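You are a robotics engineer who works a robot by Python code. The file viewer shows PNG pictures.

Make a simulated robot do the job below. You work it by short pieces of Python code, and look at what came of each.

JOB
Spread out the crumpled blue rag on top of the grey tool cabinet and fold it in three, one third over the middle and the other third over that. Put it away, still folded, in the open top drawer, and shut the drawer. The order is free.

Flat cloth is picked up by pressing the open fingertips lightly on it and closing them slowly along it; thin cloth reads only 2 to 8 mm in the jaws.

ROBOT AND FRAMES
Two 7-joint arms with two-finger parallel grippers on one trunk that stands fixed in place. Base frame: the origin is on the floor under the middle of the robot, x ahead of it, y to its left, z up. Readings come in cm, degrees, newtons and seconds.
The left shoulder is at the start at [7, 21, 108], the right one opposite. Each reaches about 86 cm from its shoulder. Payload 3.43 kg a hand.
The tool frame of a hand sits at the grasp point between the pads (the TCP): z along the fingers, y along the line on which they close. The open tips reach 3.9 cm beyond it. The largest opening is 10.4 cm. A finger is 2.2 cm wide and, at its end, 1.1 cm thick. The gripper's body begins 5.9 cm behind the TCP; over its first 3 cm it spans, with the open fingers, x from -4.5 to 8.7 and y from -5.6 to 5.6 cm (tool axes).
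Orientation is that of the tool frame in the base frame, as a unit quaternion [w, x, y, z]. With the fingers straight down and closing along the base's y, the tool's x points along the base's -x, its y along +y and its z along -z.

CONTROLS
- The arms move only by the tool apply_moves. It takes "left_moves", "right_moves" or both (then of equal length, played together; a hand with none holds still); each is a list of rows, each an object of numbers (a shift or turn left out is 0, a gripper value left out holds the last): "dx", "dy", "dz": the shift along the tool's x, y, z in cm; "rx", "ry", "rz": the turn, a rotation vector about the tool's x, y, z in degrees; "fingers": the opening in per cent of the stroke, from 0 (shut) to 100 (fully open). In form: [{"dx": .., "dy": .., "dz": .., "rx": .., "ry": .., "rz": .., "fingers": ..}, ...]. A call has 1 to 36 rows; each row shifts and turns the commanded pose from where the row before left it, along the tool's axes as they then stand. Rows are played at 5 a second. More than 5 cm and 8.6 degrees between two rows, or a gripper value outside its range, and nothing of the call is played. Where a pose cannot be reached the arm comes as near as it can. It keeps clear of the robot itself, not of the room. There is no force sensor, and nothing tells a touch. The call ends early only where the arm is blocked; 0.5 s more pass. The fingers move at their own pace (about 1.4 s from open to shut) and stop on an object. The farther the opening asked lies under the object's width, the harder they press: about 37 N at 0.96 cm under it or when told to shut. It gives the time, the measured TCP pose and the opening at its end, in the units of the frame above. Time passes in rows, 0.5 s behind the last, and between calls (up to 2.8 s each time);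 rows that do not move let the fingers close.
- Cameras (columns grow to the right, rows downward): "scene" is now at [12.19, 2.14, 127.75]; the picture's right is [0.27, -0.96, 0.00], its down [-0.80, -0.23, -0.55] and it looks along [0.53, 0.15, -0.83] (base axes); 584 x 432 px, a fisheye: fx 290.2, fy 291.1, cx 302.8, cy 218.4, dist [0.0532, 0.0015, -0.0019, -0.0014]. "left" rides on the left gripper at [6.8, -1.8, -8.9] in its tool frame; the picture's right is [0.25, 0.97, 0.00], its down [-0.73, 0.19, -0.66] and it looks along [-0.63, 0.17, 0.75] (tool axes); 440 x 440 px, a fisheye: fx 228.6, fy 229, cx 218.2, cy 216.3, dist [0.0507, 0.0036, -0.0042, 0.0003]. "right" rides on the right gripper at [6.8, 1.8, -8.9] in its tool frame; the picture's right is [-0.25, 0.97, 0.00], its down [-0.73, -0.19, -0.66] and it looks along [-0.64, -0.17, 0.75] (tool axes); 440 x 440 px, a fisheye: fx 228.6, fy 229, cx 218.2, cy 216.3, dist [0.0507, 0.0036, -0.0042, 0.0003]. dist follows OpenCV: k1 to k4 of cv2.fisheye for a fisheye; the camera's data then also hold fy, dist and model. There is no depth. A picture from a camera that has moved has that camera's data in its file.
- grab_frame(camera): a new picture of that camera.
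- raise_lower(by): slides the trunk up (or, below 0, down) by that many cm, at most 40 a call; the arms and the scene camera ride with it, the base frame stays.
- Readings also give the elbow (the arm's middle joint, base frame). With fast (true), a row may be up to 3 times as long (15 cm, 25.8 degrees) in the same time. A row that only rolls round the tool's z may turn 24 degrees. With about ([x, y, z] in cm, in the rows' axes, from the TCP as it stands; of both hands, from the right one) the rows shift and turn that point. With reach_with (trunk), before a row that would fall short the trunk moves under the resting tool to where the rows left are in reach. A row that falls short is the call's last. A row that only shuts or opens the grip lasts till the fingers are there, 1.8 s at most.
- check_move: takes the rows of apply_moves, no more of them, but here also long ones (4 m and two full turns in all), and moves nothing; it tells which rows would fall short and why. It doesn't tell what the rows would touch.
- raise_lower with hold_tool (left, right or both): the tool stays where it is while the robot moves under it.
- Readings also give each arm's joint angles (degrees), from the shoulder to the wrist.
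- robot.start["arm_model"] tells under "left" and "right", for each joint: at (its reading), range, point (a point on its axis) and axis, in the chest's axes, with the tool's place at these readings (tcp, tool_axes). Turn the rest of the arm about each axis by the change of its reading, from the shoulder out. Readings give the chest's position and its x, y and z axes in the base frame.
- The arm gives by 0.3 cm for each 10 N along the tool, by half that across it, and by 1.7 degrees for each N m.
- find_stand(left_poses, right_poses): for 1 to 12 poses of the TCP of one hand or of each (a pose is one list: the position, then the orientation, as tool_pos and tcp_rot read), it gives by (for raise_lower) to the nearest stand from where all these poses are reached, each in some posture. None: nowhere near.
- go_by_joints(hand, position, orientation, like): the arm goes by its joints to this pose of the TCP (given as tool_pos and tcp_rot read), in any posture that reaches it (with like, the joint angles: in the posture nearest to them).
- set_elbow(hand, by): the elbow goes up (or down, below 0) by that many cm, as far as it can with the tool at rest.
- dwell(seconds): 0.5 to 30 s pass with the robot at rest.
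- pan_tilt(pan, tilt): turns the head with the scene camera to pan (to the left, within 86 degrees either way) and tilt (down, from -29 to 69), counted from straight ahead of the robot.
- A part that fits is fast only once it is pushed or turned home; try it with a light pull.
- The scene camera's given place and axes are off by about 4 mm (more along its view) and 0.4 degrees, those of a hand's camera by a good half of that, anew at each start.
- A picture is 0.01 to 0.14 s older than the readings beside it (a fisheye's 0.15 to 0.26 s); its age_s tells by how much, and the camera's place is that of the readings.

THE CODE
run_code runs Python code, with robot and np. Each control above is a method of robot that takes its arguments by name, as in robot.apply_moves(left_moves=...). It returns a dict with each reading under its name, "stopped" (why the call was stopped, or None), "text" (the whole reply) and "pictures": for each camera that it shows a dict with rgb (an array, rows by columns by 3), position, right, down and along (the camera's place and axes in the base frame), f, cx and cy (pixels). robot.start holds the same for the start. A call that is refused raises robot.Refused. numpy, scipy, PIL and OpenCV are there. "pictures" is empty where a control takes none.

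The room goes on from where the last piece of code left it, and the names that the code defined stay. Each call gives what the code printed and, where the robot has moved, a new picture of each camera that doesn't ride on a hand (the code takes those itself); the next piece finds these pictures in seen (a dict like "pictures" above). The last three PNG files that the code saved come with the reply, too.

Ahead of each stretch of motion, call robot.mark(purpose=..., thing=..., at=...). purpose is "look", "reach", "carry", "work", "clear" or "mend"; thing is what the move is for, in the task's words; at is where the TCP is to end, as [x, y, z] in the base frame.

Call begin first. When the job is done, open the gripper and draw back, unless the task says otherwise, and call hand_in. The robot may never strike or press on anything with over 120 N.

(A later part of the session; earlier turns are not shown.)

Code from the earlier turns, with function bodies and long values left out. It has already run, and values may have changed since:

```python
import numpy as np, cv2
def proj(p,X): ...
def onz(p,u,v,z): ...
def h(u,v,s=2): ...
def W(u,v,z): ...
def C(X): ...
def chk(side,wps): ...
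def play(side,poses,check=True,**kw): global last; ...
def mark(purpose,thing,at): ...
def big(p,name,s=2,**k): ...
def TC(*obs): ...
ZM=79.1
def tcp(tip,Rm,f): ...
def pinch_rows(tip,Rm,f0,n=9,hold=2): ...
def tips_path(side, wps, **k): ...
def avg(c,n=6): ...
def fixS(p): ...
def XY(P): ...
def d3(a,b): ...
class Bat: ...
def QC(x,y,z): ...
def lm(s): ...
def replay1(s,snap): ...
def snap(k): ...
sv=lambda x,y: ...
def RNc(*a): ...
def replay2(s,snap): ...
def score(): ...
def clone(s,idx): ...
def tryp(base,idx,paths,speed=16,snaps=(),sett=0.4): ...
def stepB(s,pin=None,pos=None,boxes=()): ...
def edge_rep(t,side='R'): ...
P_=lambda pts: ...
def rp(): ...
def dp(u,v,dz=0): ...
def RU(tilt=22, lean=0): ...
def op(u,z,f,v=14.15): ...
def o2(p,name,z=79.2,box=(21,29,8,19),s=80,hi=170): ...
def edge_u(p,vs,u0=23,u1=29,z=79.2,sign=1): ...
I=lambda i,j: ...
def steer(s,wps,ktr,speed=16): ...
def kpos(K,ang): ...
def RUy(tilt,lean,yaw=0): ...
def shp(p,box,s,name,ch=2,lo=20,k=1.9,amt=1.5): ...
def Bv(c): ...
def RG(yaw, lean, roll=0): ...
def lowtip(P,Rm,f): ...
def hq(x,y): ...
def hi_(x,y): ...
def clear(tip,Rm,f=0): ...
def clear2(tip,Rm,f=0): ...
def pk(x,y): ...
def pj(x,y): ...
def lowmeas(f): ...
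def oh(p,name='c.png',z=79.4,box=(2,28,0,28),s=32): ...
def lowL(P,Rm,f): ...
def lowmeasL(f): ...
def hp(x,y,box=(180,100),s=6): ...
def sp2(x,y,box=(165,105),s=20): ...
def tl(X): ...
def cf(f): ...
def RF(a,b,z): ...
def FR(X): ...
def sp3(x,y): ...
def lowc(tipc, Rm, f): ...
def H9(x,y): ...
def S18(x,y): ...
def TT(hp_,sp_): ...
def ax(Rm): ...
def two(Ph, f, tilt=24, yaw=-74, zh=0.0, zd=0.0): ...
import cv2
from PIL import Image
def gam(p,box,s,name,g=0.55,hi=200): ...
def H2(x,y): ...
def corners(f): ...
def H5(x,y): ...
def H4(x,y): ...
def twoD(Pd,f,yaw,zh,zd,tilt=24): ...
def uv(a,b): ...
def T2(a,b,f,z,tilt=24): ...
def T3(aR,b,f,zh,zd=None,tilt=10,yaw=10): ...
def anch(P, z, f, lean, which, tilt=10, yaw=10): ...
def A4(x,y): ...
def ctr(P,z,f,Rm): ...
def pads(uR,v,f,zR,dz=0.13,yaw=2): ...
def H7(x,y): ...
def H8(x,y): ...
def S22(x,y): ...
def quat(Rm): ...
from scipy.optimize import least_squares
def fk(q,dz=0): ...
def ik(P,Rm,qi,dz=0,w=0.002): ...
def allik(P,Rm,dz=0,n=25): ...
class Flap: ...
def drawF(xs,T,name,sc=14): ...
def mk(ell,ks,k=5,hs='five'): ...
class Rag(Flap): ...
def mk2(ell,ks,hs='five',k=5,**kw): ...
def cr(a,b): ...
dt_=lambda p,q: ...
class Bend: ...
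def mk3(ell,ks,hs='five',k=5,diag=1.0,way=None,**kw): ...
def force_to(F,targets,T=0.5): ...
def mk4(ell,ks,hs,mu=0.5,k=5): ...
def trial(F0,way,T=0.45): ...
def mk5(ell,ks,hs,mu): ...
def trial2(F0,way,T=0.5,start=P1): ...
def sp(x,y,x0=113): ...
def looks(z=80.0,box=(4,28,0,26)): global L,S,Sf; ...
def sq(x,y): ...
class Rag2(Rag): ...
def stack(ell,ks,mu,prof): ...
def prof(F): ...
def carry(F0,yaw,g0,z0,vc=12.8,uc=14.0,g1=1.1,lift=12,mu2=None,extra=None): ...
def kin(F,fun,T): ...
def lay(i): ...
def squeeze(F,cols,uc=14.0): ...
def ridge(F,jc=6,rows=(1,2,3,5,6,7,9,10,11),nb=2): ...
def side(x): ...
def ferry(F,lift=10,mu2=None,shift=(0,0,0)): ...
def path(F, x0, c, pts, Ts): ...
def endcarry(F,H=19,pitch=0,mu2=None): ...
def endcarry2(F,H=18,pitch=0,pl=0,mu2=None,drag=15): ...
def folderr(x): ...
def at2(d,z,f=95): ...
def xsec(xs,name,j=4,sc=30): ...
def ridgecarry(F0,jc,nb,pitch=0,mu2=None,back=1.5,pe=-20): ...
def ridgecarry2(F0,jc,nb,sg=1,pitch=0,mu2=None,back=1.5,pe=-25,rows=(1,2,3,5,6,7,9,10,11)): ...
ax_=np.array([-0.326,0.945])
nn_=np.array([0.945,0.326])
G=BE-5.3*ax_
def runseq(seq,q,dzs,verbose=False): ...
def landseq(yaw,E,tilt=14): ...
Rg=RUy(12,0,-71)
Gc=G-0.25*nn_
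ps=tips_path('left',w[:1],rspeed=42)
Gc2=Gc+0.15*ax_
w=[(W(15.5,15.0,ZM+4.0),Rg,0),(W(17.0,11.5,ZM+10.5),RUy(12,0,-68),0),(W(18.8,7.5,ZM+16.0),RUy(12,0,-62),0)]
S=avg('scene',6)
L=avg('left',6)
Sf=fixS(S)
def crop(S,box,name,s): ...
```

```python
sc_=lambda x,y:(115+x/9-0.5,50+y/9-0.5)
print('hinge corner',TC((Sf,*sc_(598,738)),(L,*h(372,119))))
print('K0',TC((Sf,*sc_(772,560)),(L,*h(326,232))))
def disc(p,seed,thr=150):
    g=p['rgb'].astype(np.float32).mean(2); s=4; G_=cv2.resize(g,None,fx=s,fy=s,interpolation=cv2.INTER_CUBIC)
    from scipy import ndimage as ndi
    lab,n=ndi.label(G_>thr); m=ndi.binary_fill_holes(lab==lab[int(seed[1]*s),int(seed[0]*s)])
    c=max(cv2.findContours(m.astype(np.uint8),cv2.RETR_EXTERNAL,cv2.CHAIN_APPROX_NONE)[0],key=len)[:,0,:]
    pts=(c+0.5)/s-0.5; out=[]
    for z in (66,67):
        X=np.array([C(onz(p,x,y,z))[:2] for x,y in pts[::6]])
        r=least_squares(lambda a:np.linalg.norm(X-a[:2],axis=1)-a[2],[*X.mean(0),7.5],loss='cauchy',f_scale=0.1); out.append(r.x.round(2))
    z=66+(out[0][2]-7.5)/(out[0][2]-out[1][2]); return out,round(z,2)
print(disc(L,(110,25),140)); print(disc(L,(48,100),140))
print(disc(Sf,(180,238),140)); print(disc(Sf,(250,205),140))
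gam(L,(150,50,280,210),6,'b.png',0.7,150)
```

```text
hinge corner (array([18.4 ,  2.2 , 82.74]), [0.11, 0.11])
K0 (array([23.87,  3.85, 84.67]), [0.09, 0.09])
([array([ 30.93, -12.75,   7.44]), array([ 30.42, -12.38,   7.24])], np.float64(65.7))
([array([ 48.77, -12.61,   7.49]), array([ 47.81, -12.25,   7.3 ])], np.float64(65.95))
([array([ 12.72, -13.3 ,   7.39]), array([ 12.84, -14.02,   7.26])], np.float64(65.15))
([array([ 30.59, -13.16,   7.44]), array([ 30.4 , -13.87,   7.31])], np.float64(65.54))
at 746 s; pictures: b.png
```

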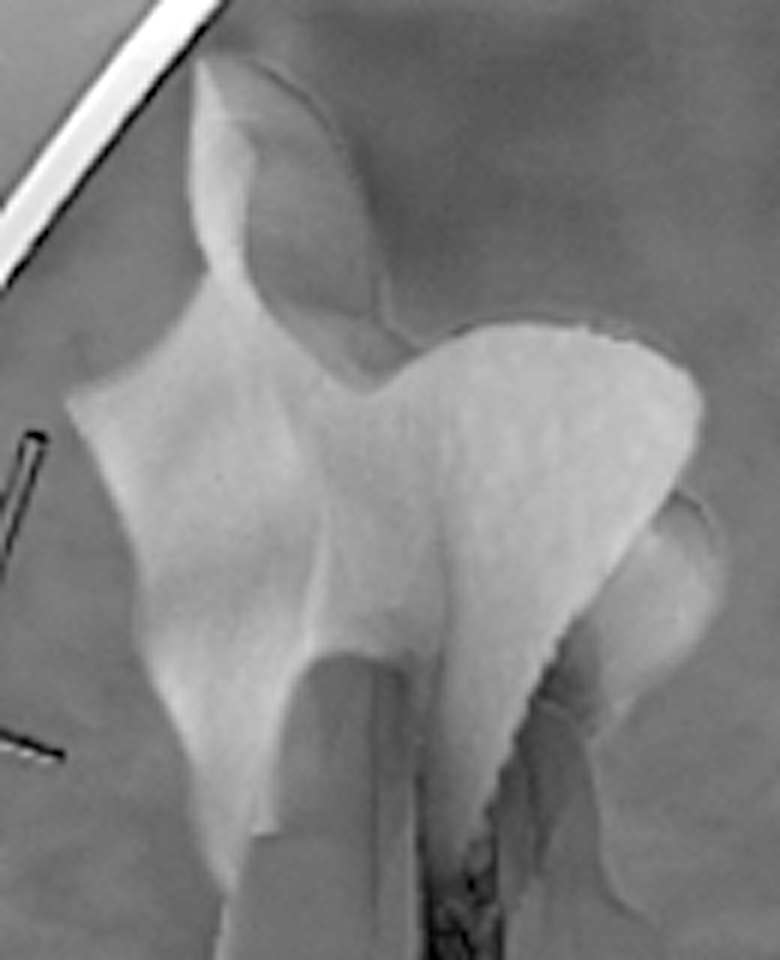

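```python
ZF=66.0; YD=-40; dD=np.array([np.cos(np.radians(YD)),np.sin(np.radians(YD))]); E=np.array([18.0,-6.3])
def PD(s,z,lean=0,tilt=12,f=0): return (W(*(E+s*dD),ZF+z),RUy(tilt,lean,YD),f)
w=[(W(21.5,-2.5,ZM+15.8),RUy(12,0,-52),0),PD(9.3,19),PD(9.0,12.6),PD(4.4,8.2),PD(0.6,4.0,8)]
print(chk('left',[(tcp(*x),x[1]) for x in w]))
mark('carry','blue rag',tcp(*w[-1]))
r=play('left',tips_path('left',w,speed=11,blend=1.8))
def lookd():
    global S,L,Sf
    S=avg('scene',6); L=avg('left',6); Sf=fixS(S); big(L,'b.png',2); crop(S,(160,150,290,260),'c.png',8)
lookd()
```

```text
every row is in reach
t=750.7 left pos [44.55 35.34 72.04] cab [18.35 -7.62 72.04] err [-0.31 -0.24 -0.1 ] aerr 0.5 gap 0.42 q [-59.6, 133.1, 30.7, 121.8, -51.8, -14.3, 157.9] chest z 103.03 stopped None
at 751 s; pictures: scene, b.png, c.png
```

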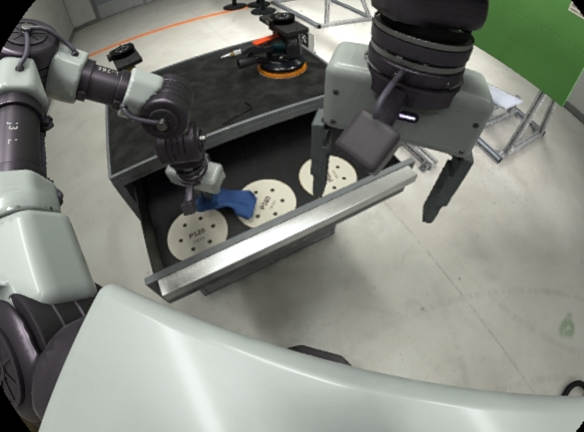

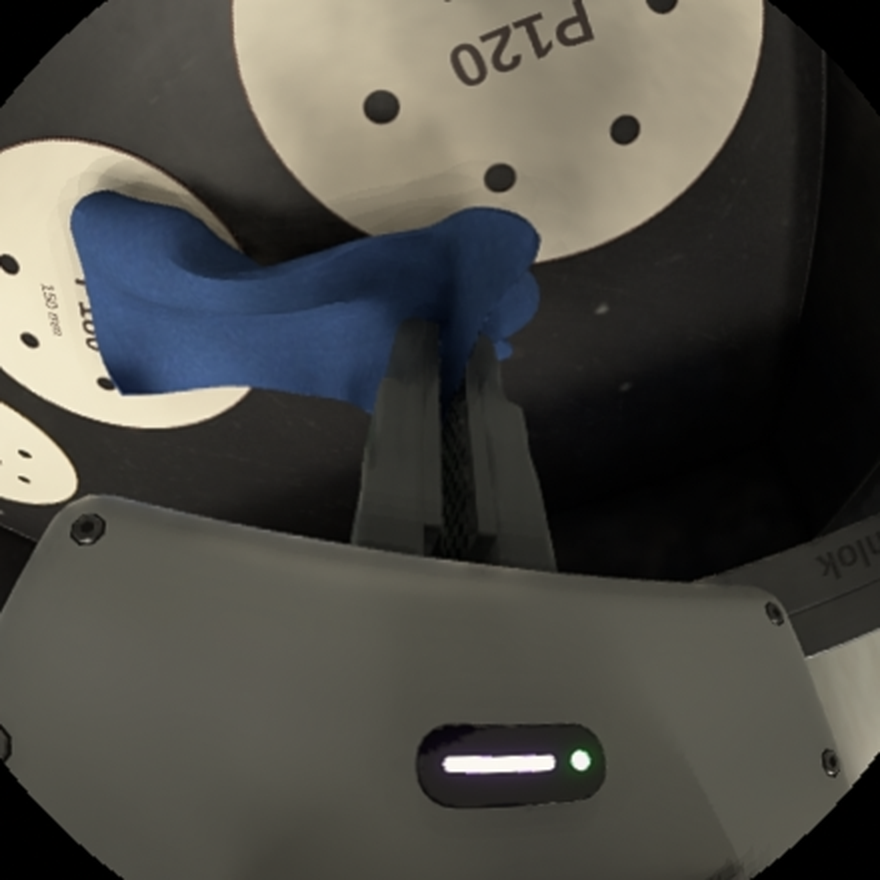

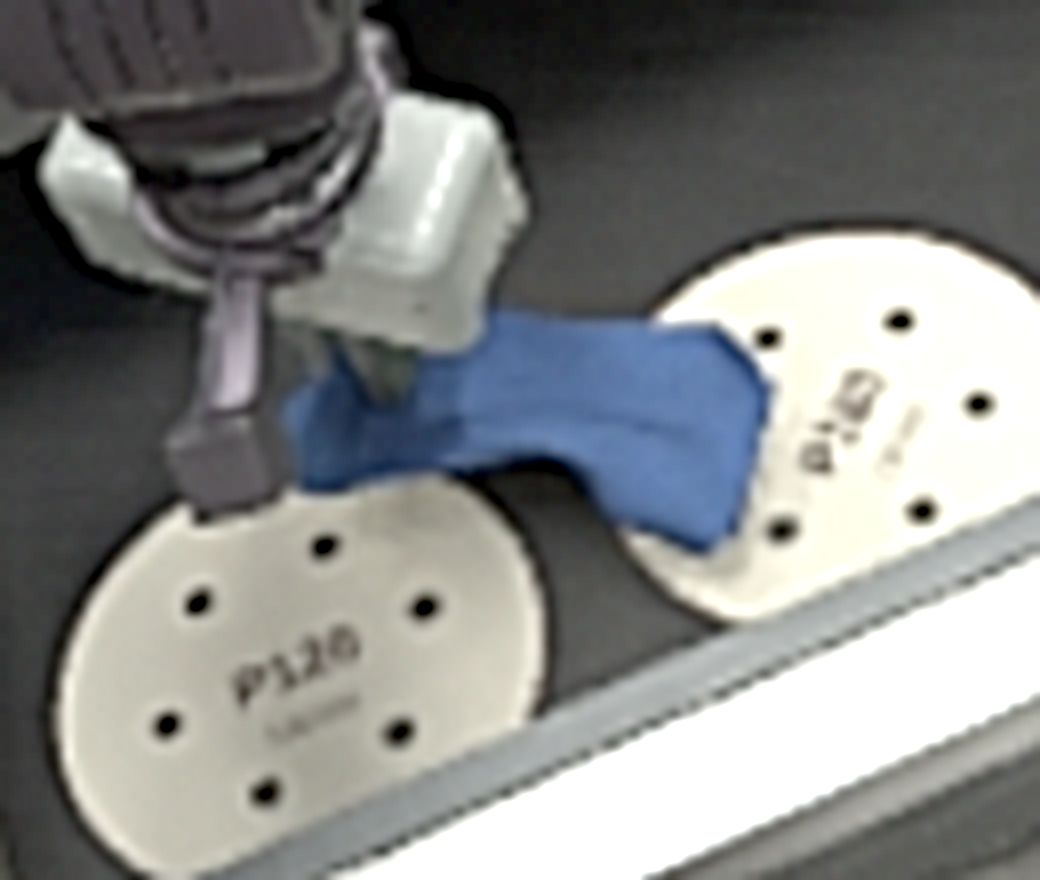

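```python
def arc(p,c0,zs,thr=None,rng=(0,360)):
    g=p['rgb'].astype(np.float32)[...,0]; from scipy.ndimage import map_coordinates as mc
    out=[]
    pts=[]
    for a in np.radians(np.arange(rng[0],rng[1],3)):
        rr=np.linspace(6.3,8.7,49); X=np.array([W(c0[0]+r*np.cos(a),c0[1]+r*np.sin(a),66) for r in rr]); uv=np.array([proj(p,x) for x in X])[:,:2]
        if uv.min()<3 or uv.max()>436 or np.linalg.norm(uv-218,axis=1).max()>255: continue
        v=mc(g,uv[:,::-1].T,order=1); b=mc(p['rgb'][...,2].astype(np.float32),uv[:,::-1].T,order=1)
        if v[:5].mean()<100 or v[-5:].mean()>80 or (b-v).max()>15: continue
        m=(v[:5].mean()+v[-5:].mean())/2; k=np.argmax(v<m); t=(v[k-1]-m)/(v[k-1]-v[k]); pts.append(uv[k-1]+(uv[k]-uv[k-1])*t)
    for z in zs:
        X=np.array([C(onz(p,x,y,z))[:2] for x,y in pts]); r=least_squares(lambda a:np.linalg.norm(X-a[:2],axis=1)-a[2],[*c0,7.5],loss='cauchy',f_scale=0.05); out.append(r.x.round(2))
    return len(pts),out
print(arc(L,(12.9,-13.2),(65.5,66,66.5))); print(arc(L,(30.7,-13.0),(65.5,66,66.5)))
sd=lambda x,y:(160+x/8-0.5,150+y/8-0.5)
for a,b in (((325,546),(500,178)),((424,607),(381,107)),((198,603),(625,130))): print(TC((Sf,*sd(*a)),(L,*h(*b))))
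gam(L,(20,80,290,230),3,'b.png',0.7,150); gam(L,(200,90,290,200),9,'a.png',0.7,130)
print(corners(0))
```

```text
(42, [array([ 12.95, -13.01,   7.51]), array([ 13.03, -13.11,   7.23]), array([ 13.11, -13.22,   6.96])])
(44, [array([ 31.11, -12.83,   7.63]), array([ 30.52, -12.95,   7.35]), array([ 29.93, -13.07,   7.07])])
(array([14.86, -9.65, 66.06]), [0.13, 0.13])
(array([ 16.95, -13.09,  65.92]), [0.12, 0.12])
(array([10.48, -9.06, 65.03]), [0.18, 0.18])
[[18.39, -8.26, -9.5], [17.24, -7.29, -9.3]]
at 751 s; pictures: b.png, a.png
```

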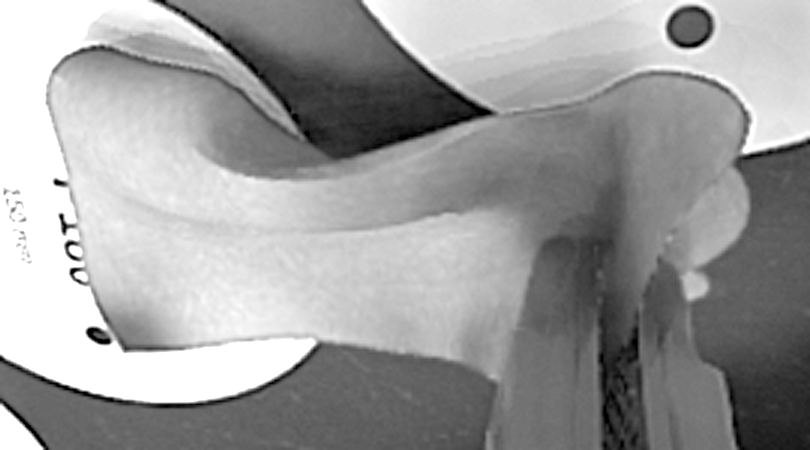

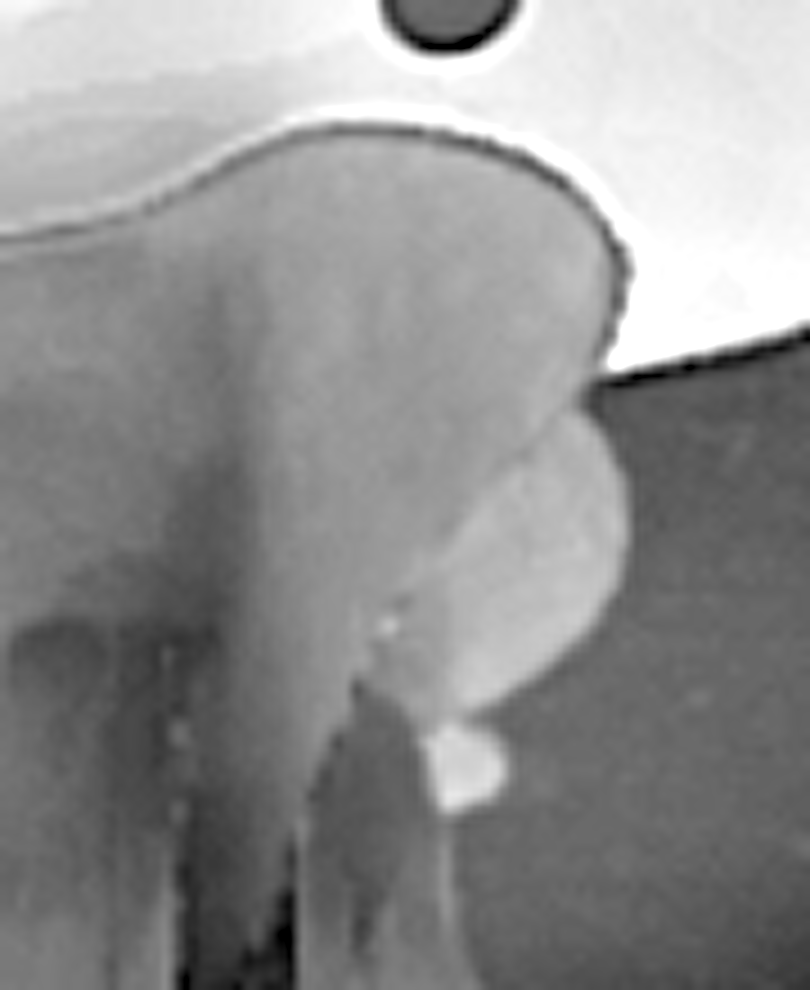

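```python
for nm,xy in (('K0',(122,393)),('hinge',(76,210))): print(nm,[C(onz(L,*h(*xy),z)).round(1).tolist() for z in (66,67,68)])
ZF=65.5; YD=-38; dD=np.array([np.cos(np.radians(YD)),np.sin(np.radians(YD))]); nD=np.array([-dD[1],dD[0]]); EC=np.array([18.3,-6.95])  # low-corner centre
def PC(s,z,lean=0,tilt=18,f=0):
    Rm=RUy(tilt,lean,YD); return (W(*(EC+s*dD),ZF+z)-Rm[:,0]*0.95,Rm,f)
def bodyv(t,Rm,f):
    cs=np.array([[x,y,z] for x in(-4.5,8.7) for y in(-5.6,5.6) for z in(-5.9,-9,-13)]); X=np.array([C(p) for p in tcp(t,Rm,f)+cs@Rm.T]); return X[:,1].max().round(1),X[:,0].min().round(1),X[:,2].min().round(1)
w=[PC(-0.7,2.4,18,15),PC(-0.2,1.2,12,17),PC(0,0.25,0,18)]
print(chk('left',[(tcp(*x),x[1]) for x in w]),[bodyv(*x) for x in w+[PC(-2.6,0.25,0,18,73)]])
mark('carry','blue rag',tcp(*w[-1]))
r=play('left',tips_path('left',w,speed=5,rspeed=25,blend=0.3))
print(np.array(corners(0))+[0,0,ZM-ZF])
lookd()
```

```text
K0 [[33.4, -9.4, 66.0], [32.0, -9.9, 67.0], [30.6, -10.4, 68.0]]
hinge [[26.9, -16.2, 66.0], [26.0, -16.2, 67.0], [25.1, -16.1, 68.0]]
every row is in reach [(np.float64(-2.5), np.float64(9.1), np.float64(71.7)), (np.float64(-2.4), np.float64(8.5), np.float64(70.9)), (np.float64(-1.4), np.float64(6.5), np.float64(71.1)), (np.float64(-0.1), np.float64(4.2), np.float64(72.2))]
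t=752.8 left pos [45.09 35.59 68.57] cab [18.55 -7.06 68.57] err [-0.13 -0.28  0.43] aerr 0.8 gap 0.42 q [-62.5, 127.4, 24.9, 120.4, -36.2, -21.5, 150.2] chest z 103.07 stopped None
[[19.01 -7.67  0.67]
 [17.82 -6.74  0.68]]
at 753 s; pictures: scene, b.png, c.png
```

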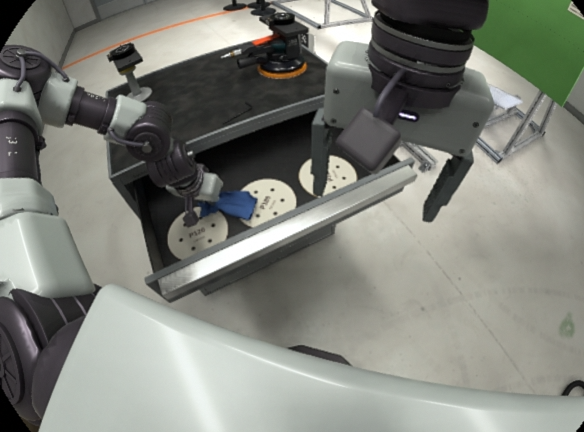

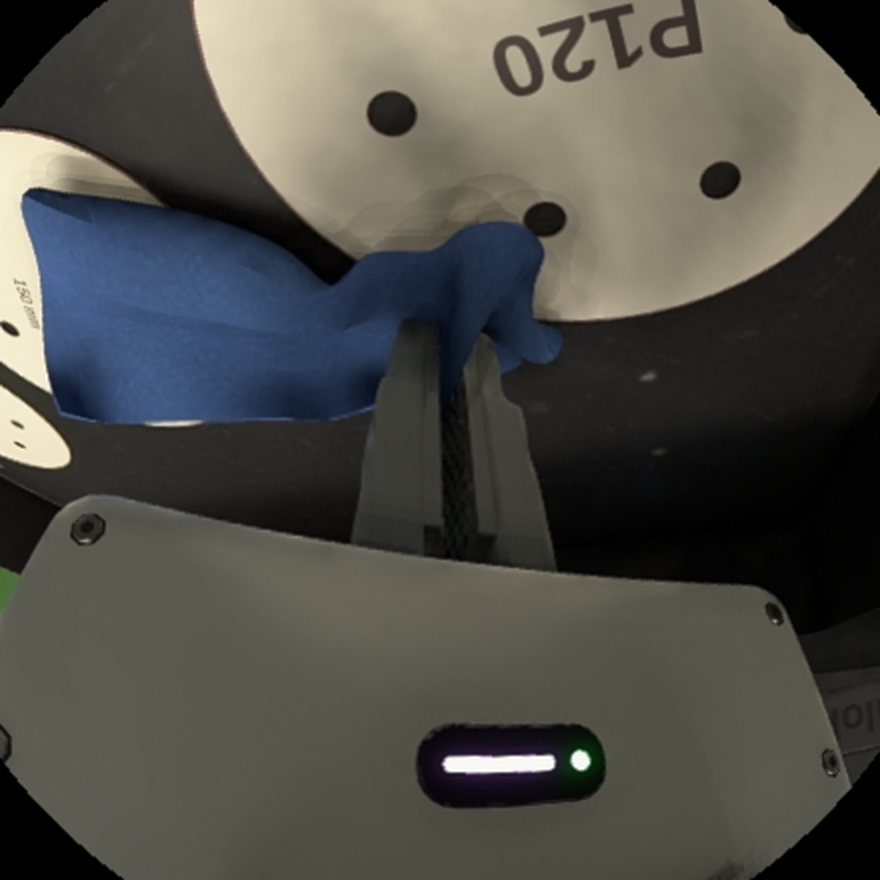

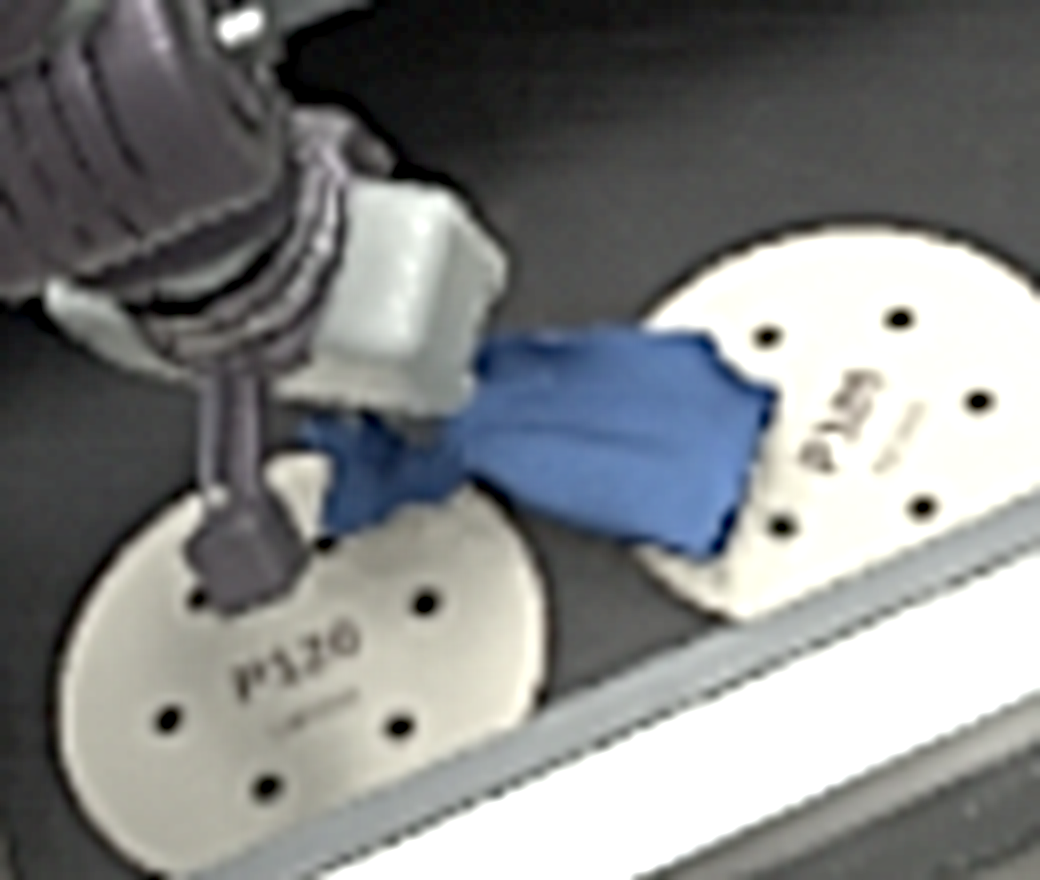

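```python
n=12; ps=[]
for i in range(1,n+1):
    t=i/n; w=PC(-2.3*t,0.25+0.22*min(1,3*t),0,18,68*t); ps.append((tcp(*w),w[1],w[2]))
ps+=[ps[-1]]
mark('carry','blue rag',ps[-1][0])
r=play('left',ps)
print(np.array(corners(68))+[0,0,ZM-ZF])
lookd()
```

```text
t=755.6 left pos [44.5  37.78 69.7 ] cab [16.57 -5.96 69.7 ] err [-0.11 -0.34  0.24] aerr 0.5 gap 7.03 q [-58.2, 123.2, 22.8, 120.4, -37.4, -19.1, 146.4] chest z 102.94 stopped None
[[19.88 -8.32  0.72]
 [13.46 -3.34  0.71]]
at 756 s; pictures: scene, b.png, c.png
```

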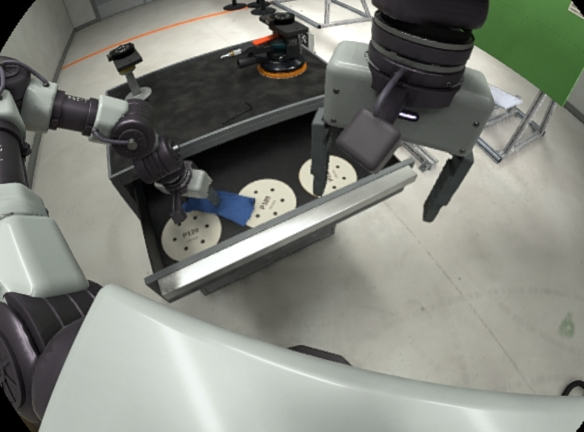

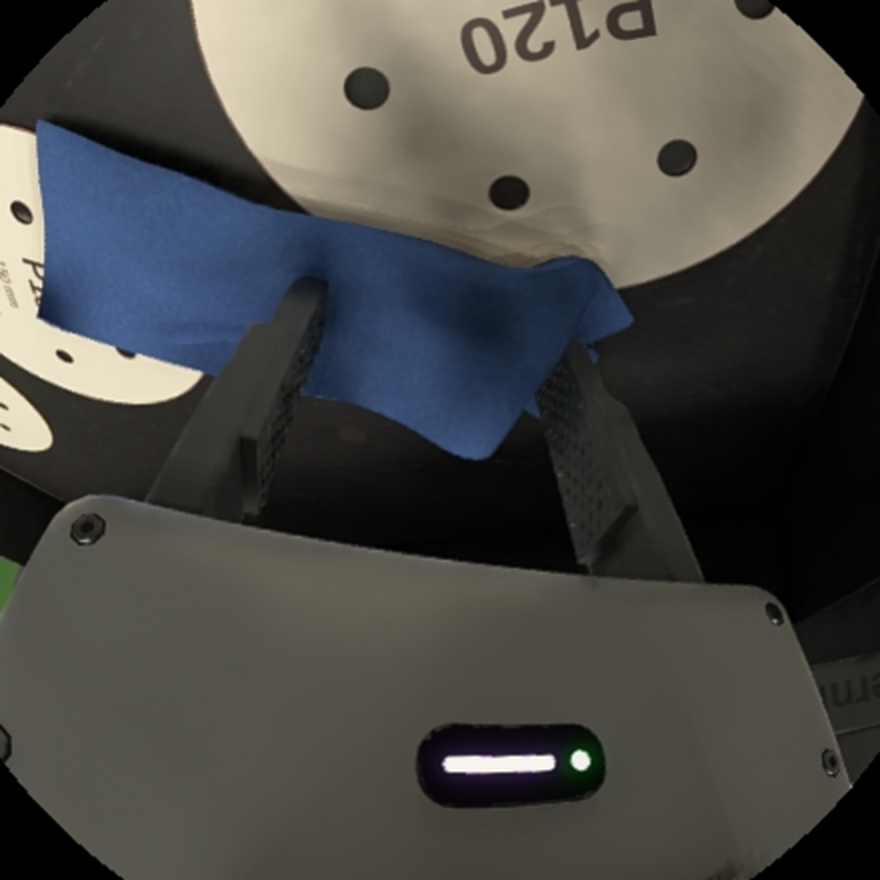

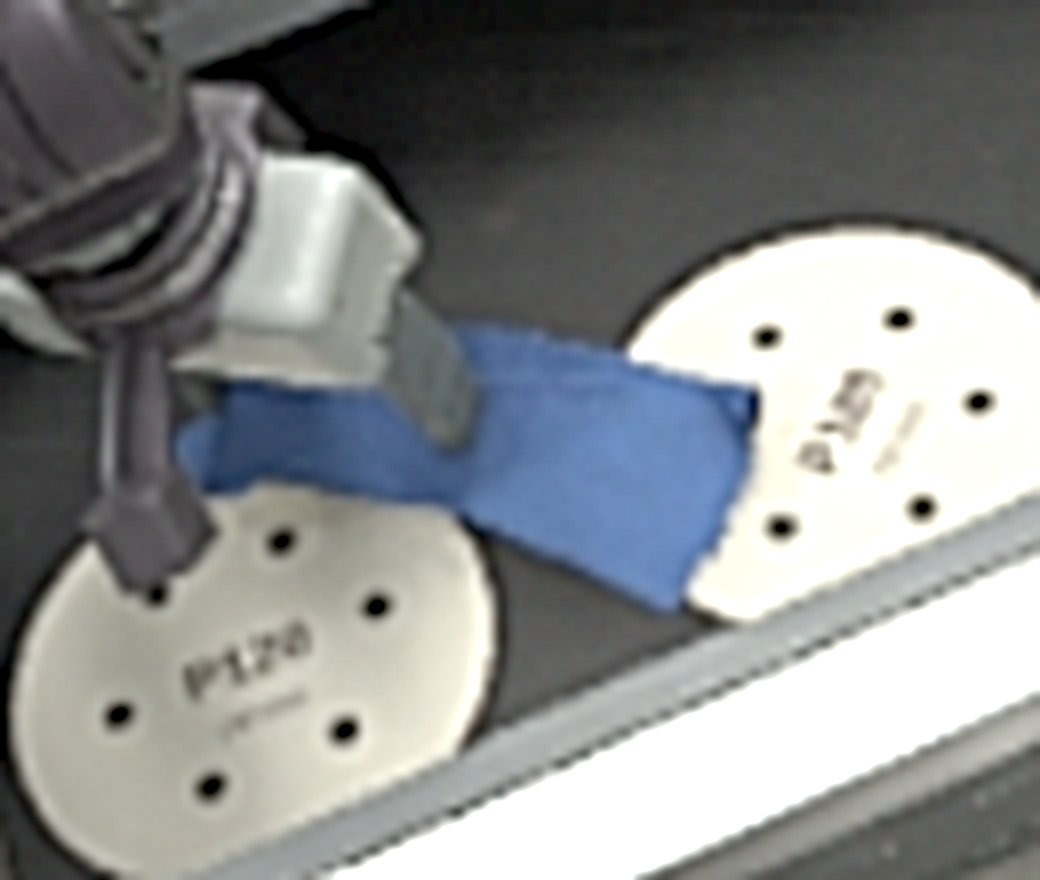

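```python
gam(L,(200,110,330,245),7,'a.png',0.7,130); gam(L,(10,50,330,245),3,'b.png',0.7,150)
print(arc(L,(11.6,-12.7),(65.5,66)))
for nm,xy in (('ridge r',(483,458)),('ridge l',(578,257)),('corner',(633,321)),('c2',(597,360)),('K0',(38,318)),('hinge',(38,121))): print(nm,[C(onz(L,*h(*xy),z)).round(1).tolist() for z in (66,67,68,69)])
```

```text
(27, [array([ 11.6 , -12.27,   7.47]), array([ 11.64, -12.36,   7.11])])
ridge r [[18.5, 3.0, 66.0], [17.9, 1.2, 67.0], [17.2, -0.5, 68.0], [16.6, -2.3, 69.0]]
ridge l [[12.5, -6.6, 66.0], [12.5, -7.4, 67.0], [12.5, -8.2, 68.0], [12.5, -8.9, 69.0]]
corner [[11.3, -3.8, 66.0], [11.4, -4.9, 67.0], [11.5, -5.9, 68.0], [11.6, -7.0, 69.0]]
c2 [[12.7, -2.3, 66.0], [12.6, -3.5, 67.0], [12.6, -4.7, 68.0], [12.6, -6.0, 69.0]]
K0 [[31.7, -12.3, 66.0], [29.7, -12.5, 67.0], [27.7, -12.7, 68.0], [25.8, -12.9, 69.0]]
hinge [[23.4, -16.7, 66.0], [22.3, -16.4, 67.0], [21.1, -16.2, 68.0], [20.0, -16.0, 69.0]]
at 756 s; pictures: a.png, b.png
```

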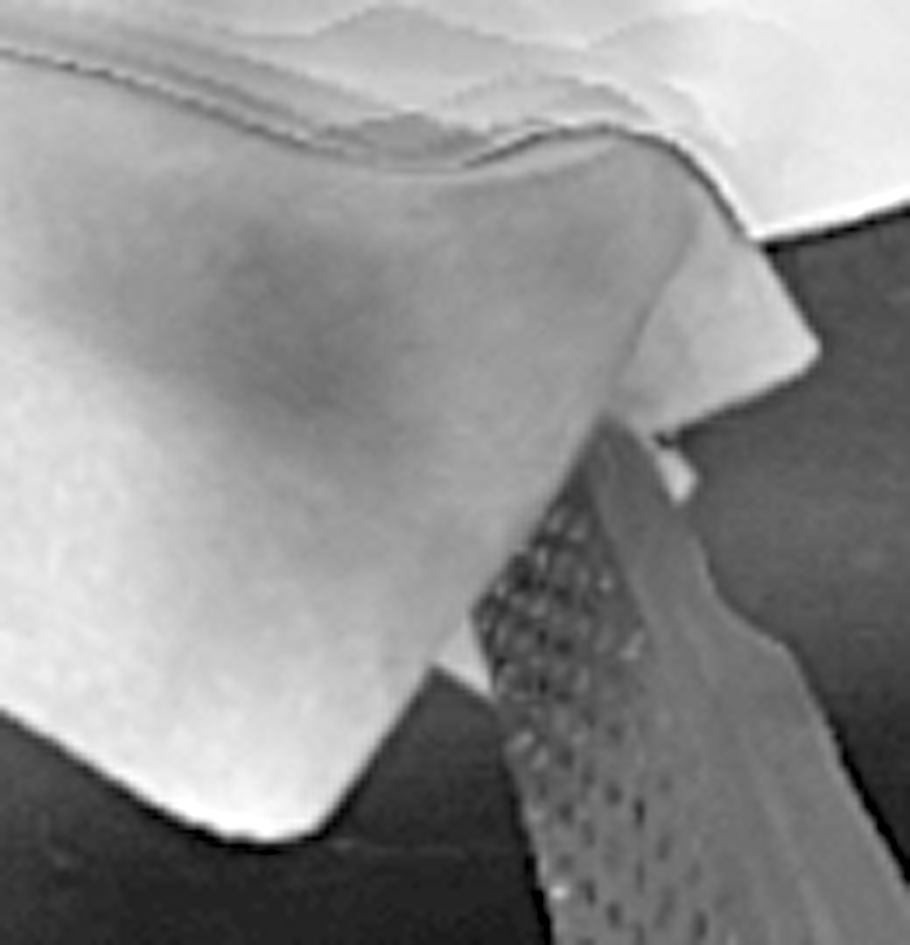

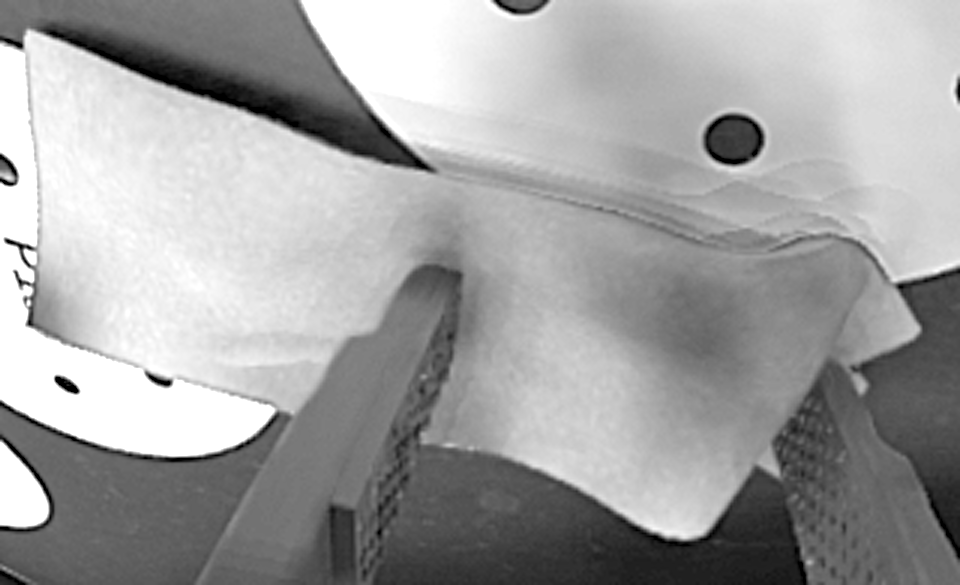

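```python
n=7; ps=[]
w=PC(-2.3,0.3,0.7,18,68); ps.append((tcp(*w),w[1],w[2]))
for i in range(1,n+1):
    t=i/n; w=PC(-2.3+0.3*t,0.3,0.7,18,68+25*t); ps.append((tcp(*w),w[1],w[2]))
ps+=[ps[-1]]
print(bodyv(*w))
mark('work','blue rag',ps[-1][0])
r=play('left',ps)
print(np.array(corners(93))+[0,0,ZM-ZF])
lookd()
```

```text
(np.float64(-0.6), np.float64(4.7), np.float64(72.5))
t=758.5 left pos [44.52 37.48 70.  ] cab [16.8  -6.15 70.  ] err [-0.   -0.28  0.31] aerr 0.8 gap 9.59 q [-58.0, 124.1, 22.9, 121.4, -38.1, -20.4, 148.0] chest z 102.95 stopped None
[[21.17 -9.14  0.54]
 [12.72 -2.6   0.69]]
at 759 s; pictures: scene, b.png, c.png
```

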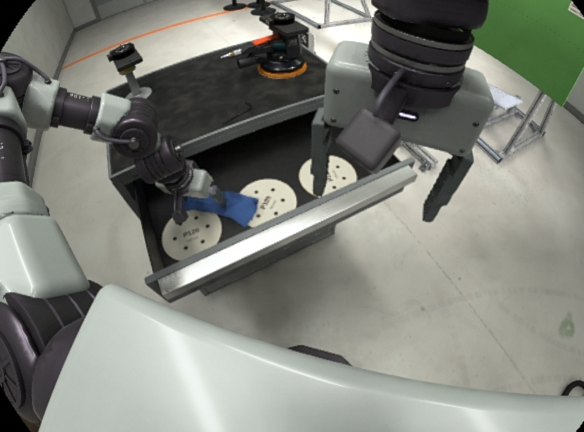

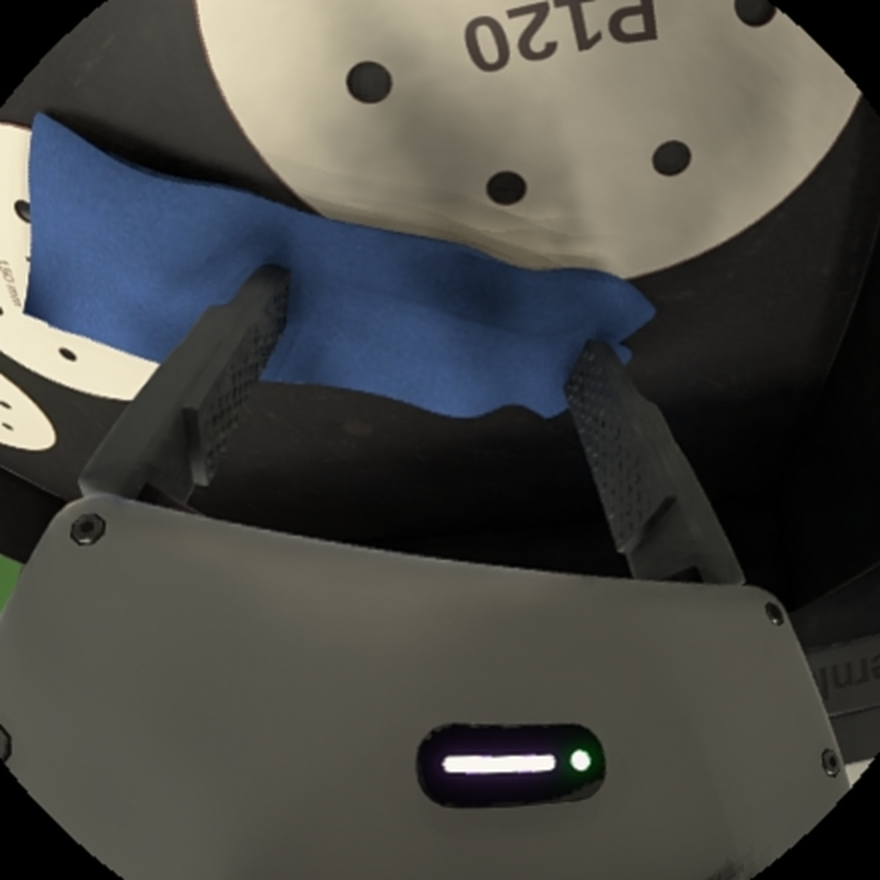

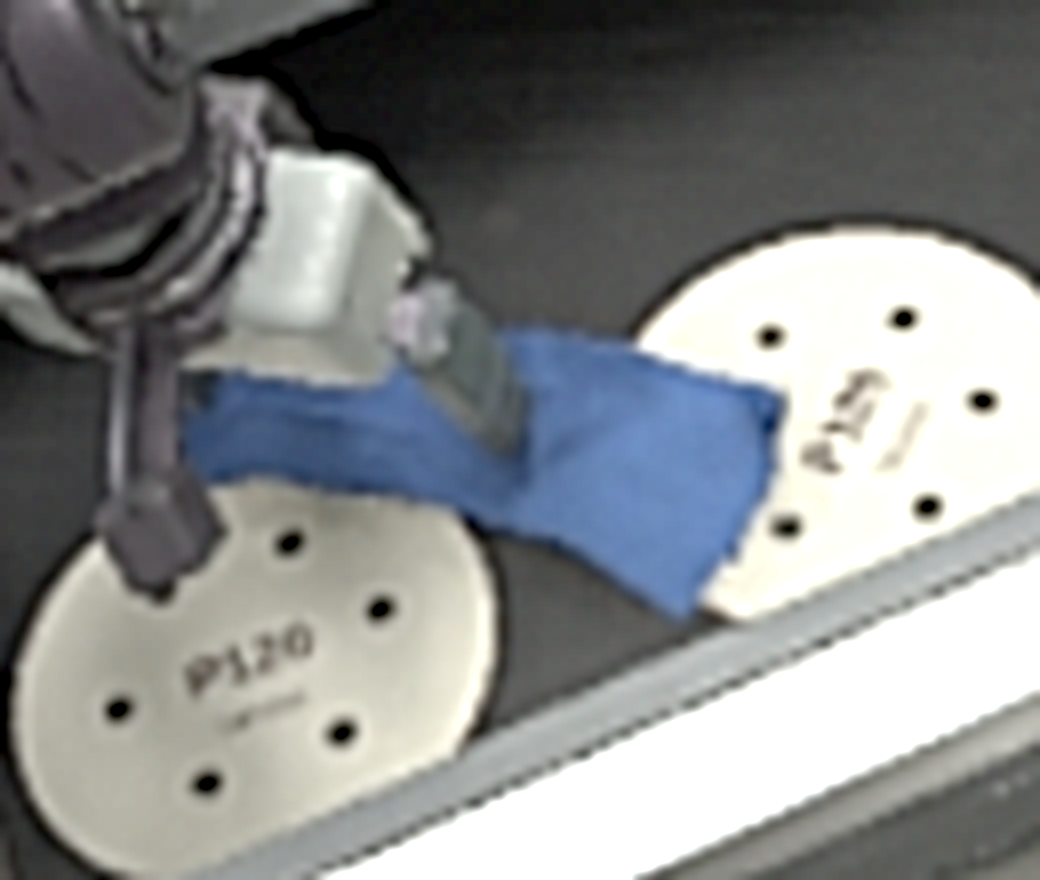

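```python
w0=PC(-2.0,2.6,0.7,18,93); w0=(w0[0]+W(-0.2,-0.4,0)-W(0,0,0),w0[1],93)
w=[w0,(W(20.0,-10.5,79.0),RUy(6,0,-42),93)]
print(chk('left',[(tcp(*x),x[1]) for x in w]),[bodyv(*x) for x in w])
mark('clear','blue rag',tcp(*w[-1]))
r=play('left',tips_path('left',w,speed=12,blend=1.0))
lookd(); oh(L,'a.png',z=66.4,box=(6,36,-23,4),s=30)
```

```text
every row is in reach [(np.float64(-1.0), np.float64(4.5), np.float64(74.8)), (np.float64(-4.2), np.float64(8.9), np.float64(87.7))]
t=760.9 left pos [43.02 32.23 82.8 ] cab [ 19.51 -10.89  82.8 ] err [-0.23  0.1   0.04] aerr 0.2 gap 9.65 q [-38.1, 134.4, 27.2, 125.7, -52.1, 10.1, 158.8] chest z 102.99 stopped None
[ 15.76 -17.86  90.91]
at 761 s; pictures: scene, b.png, c.png, a.png
```

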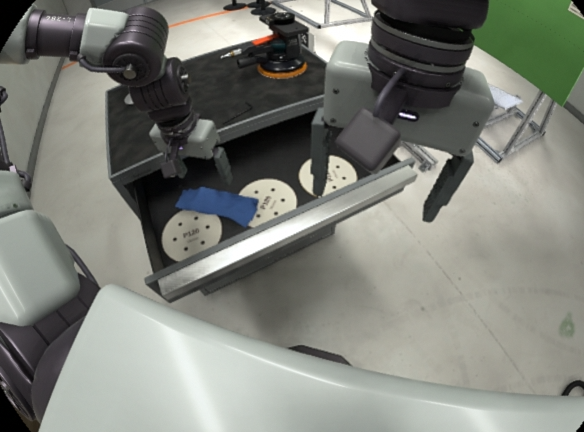

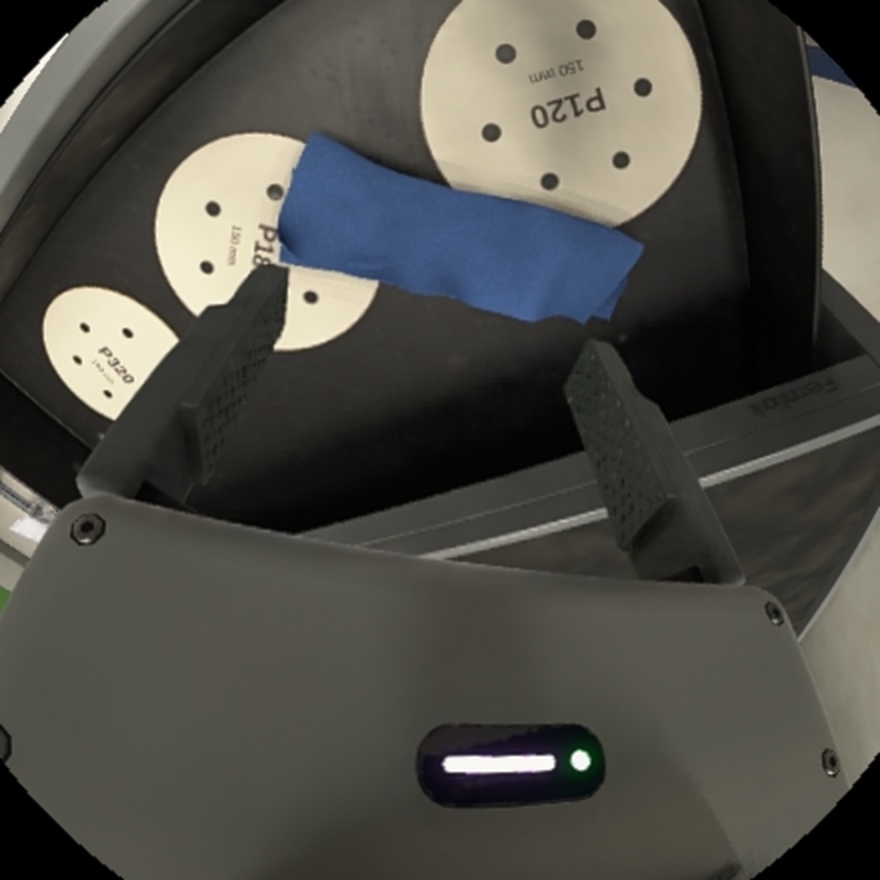

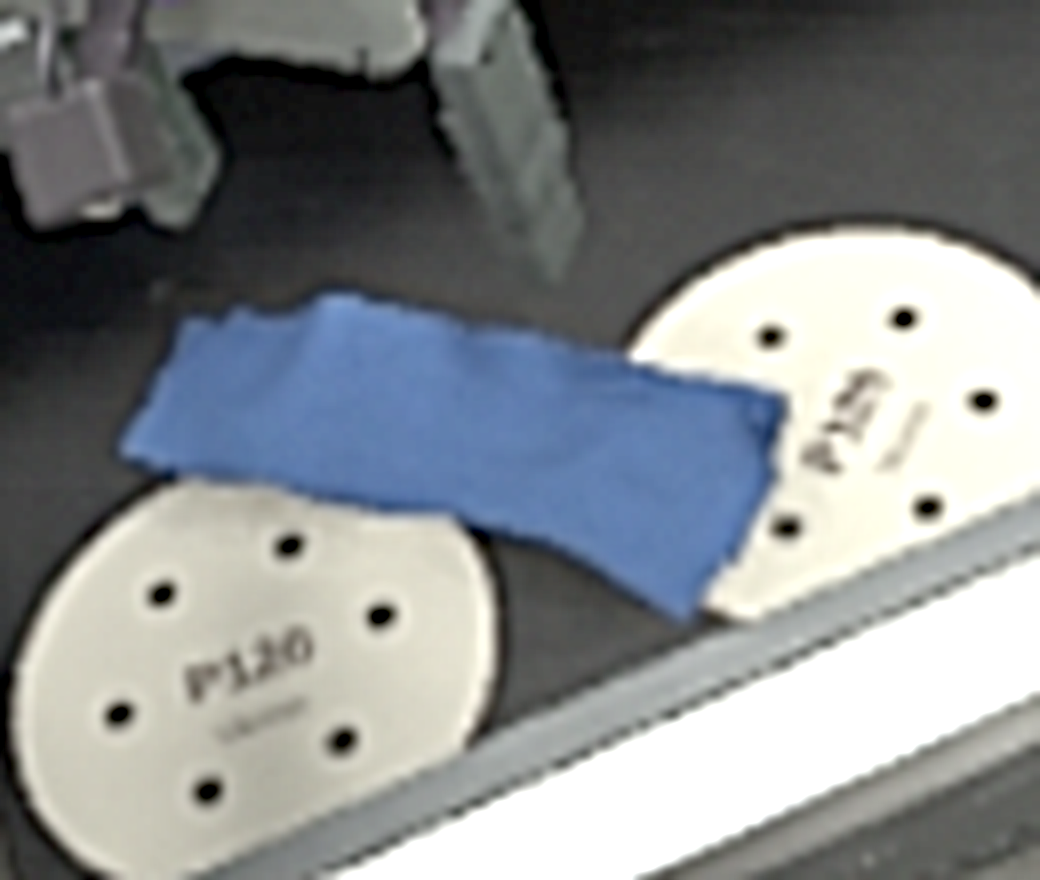

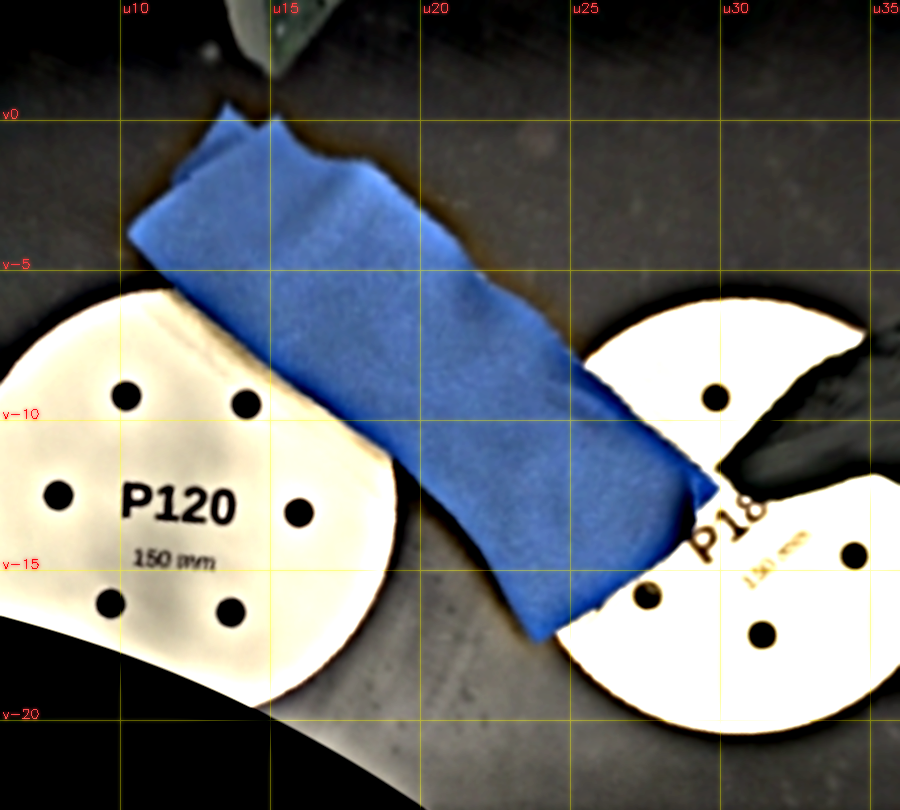

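```python
S=avg('scene',10); L=avg('left',10); Sf=fixS(S)
gam(L,(130,55,330,170),5,'b.png',0.8,150); crop(S,(170,178,266,232),'c.png',11)
se=lambda x,y:(170+x/11-0.5,178+y/11-0.5)
print('hinge tail',TC((Sf,*sd(685,620)),(L,*h(314,131))))
print('fold tail',TC((Sf,*sd(788,398)),(L,*h(279,260))))
print('hinge end',TC((Sf,*sd(120,452)),(L,*h(644,247))))
print('bump',TC((Sf,*sd(340,293)),(L,*h(530,321))))
```

```text
hinge tail (array([ 23.76, -17.44,  66.13]), [0.09, 0.09])
fold tail (array([ 29.28, -12.61,  67.51]), [0.08, 0.08])
hinge end (array([10.06, -3.92, 66.99]), [0.3, 0.3])
bump (array([18.1 , -3.12, 68.9 ]), [0.03, 0.03])
at 761 s; pictures: b.png, c.png
```

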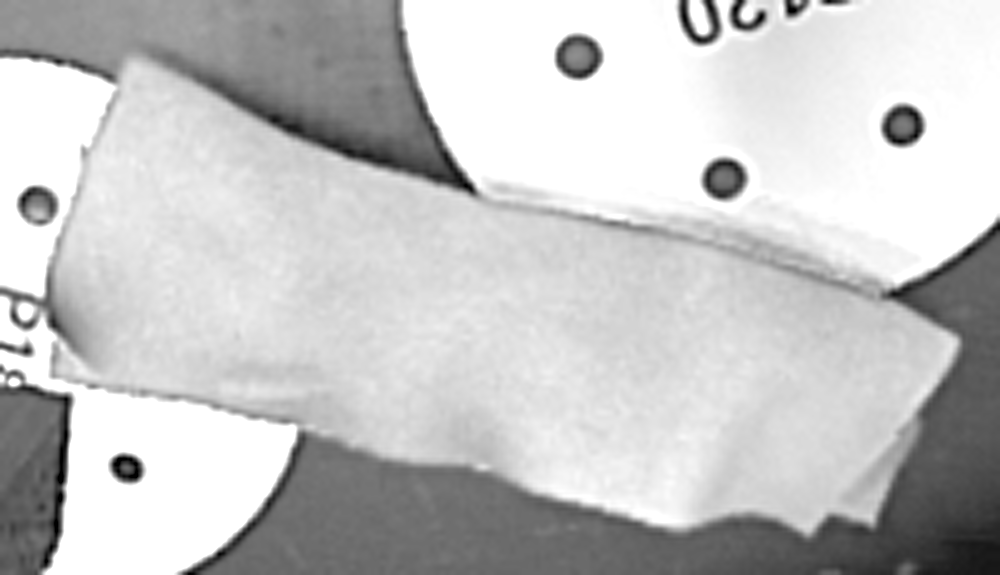

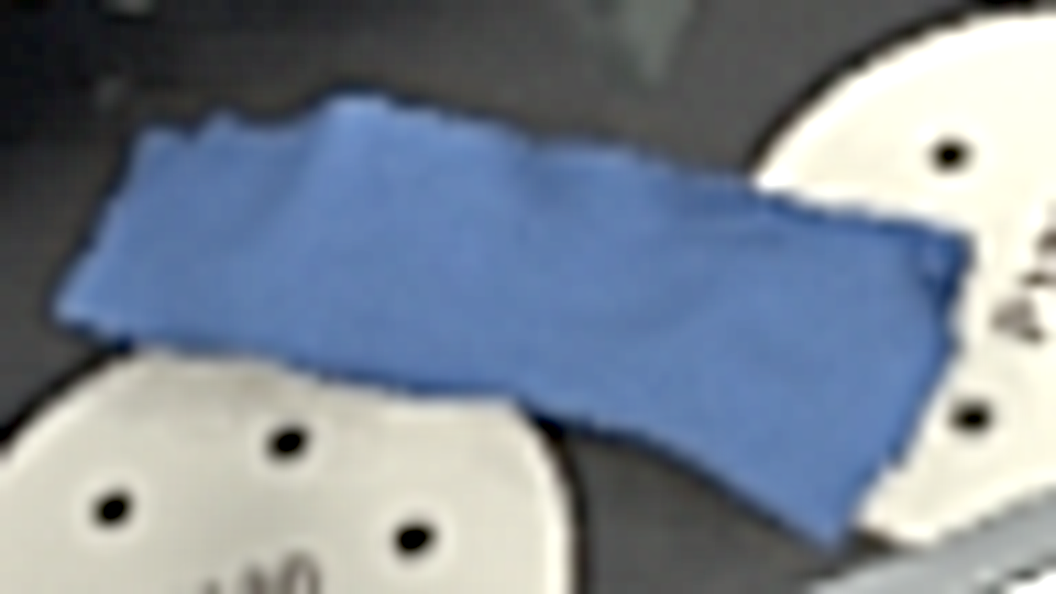

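```python
hq_=lambda x,y:(130+x/5-0.5,55+y/5-0.5)
for a in ((905,250),(890,235),(920,270)): print('K0',TC((Sf,*se(*a)),(L,*hq_(100,372))))
print('front edge',TC((Sf,*se(948,330)),(L,*hq_(50,290))))
big(S,'c.png',2); crop(S,(135,150,425,310),'b.png',4)
for nm,xy in (('panel top L',(145.5,279)),('panel top R',(411,160)),('handle L out',(161,296)),('handle L in',(159,282)),('handle R',(416,177))):
    print(nm,[C(onz(Sf,*xy,z)).round(1).tolist() for z in (73,74,75,76)])
```

```text
K0 (array([ 27.91, -12.21,  67.75]), [0.21, 0.21])
K0 (array([ 27.59, -12.34,  68.5 ]), [0.11, 0.11])
K0 (array([ 28.22, -12.09,  66.89]), [0.35, 0.35])
front edge (array([ 27.97, -14.28,  67.24]), [0.17, 0.17])
panel top L [[0.5, -23.4, 73.0], [0.9, -24.0, 74.0], [1.3, -24.7, 75.0], [1.7, -25.3, 76.0]]
panel top R [[66.1, -23.3, 73.0], [65.1, -23.9, 74.0], [64.2, -24.5, 75.0], [63.3, -25.2, 76.0]]
handle L out [[2.8, -28.2, 73.0], [3.1, -28.8, 74.0], [3.4, -29.3, 75.0], [3.8, -29.8, 76.0]]
handle L in [[3.1, -25.3, 73.0], [3.5, -25.9, 74.0], [3.8, -26.5, 75.0], [4.1, -27.0, 76.0]]
handle R [[63.4, -28.2, 73.0], [62.5, -28.7, 74.0], [61.6, -29.2, 75.0], [60.8, -29.7, 76.0]]
at 761 s; pictures: c.png, b.png
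```

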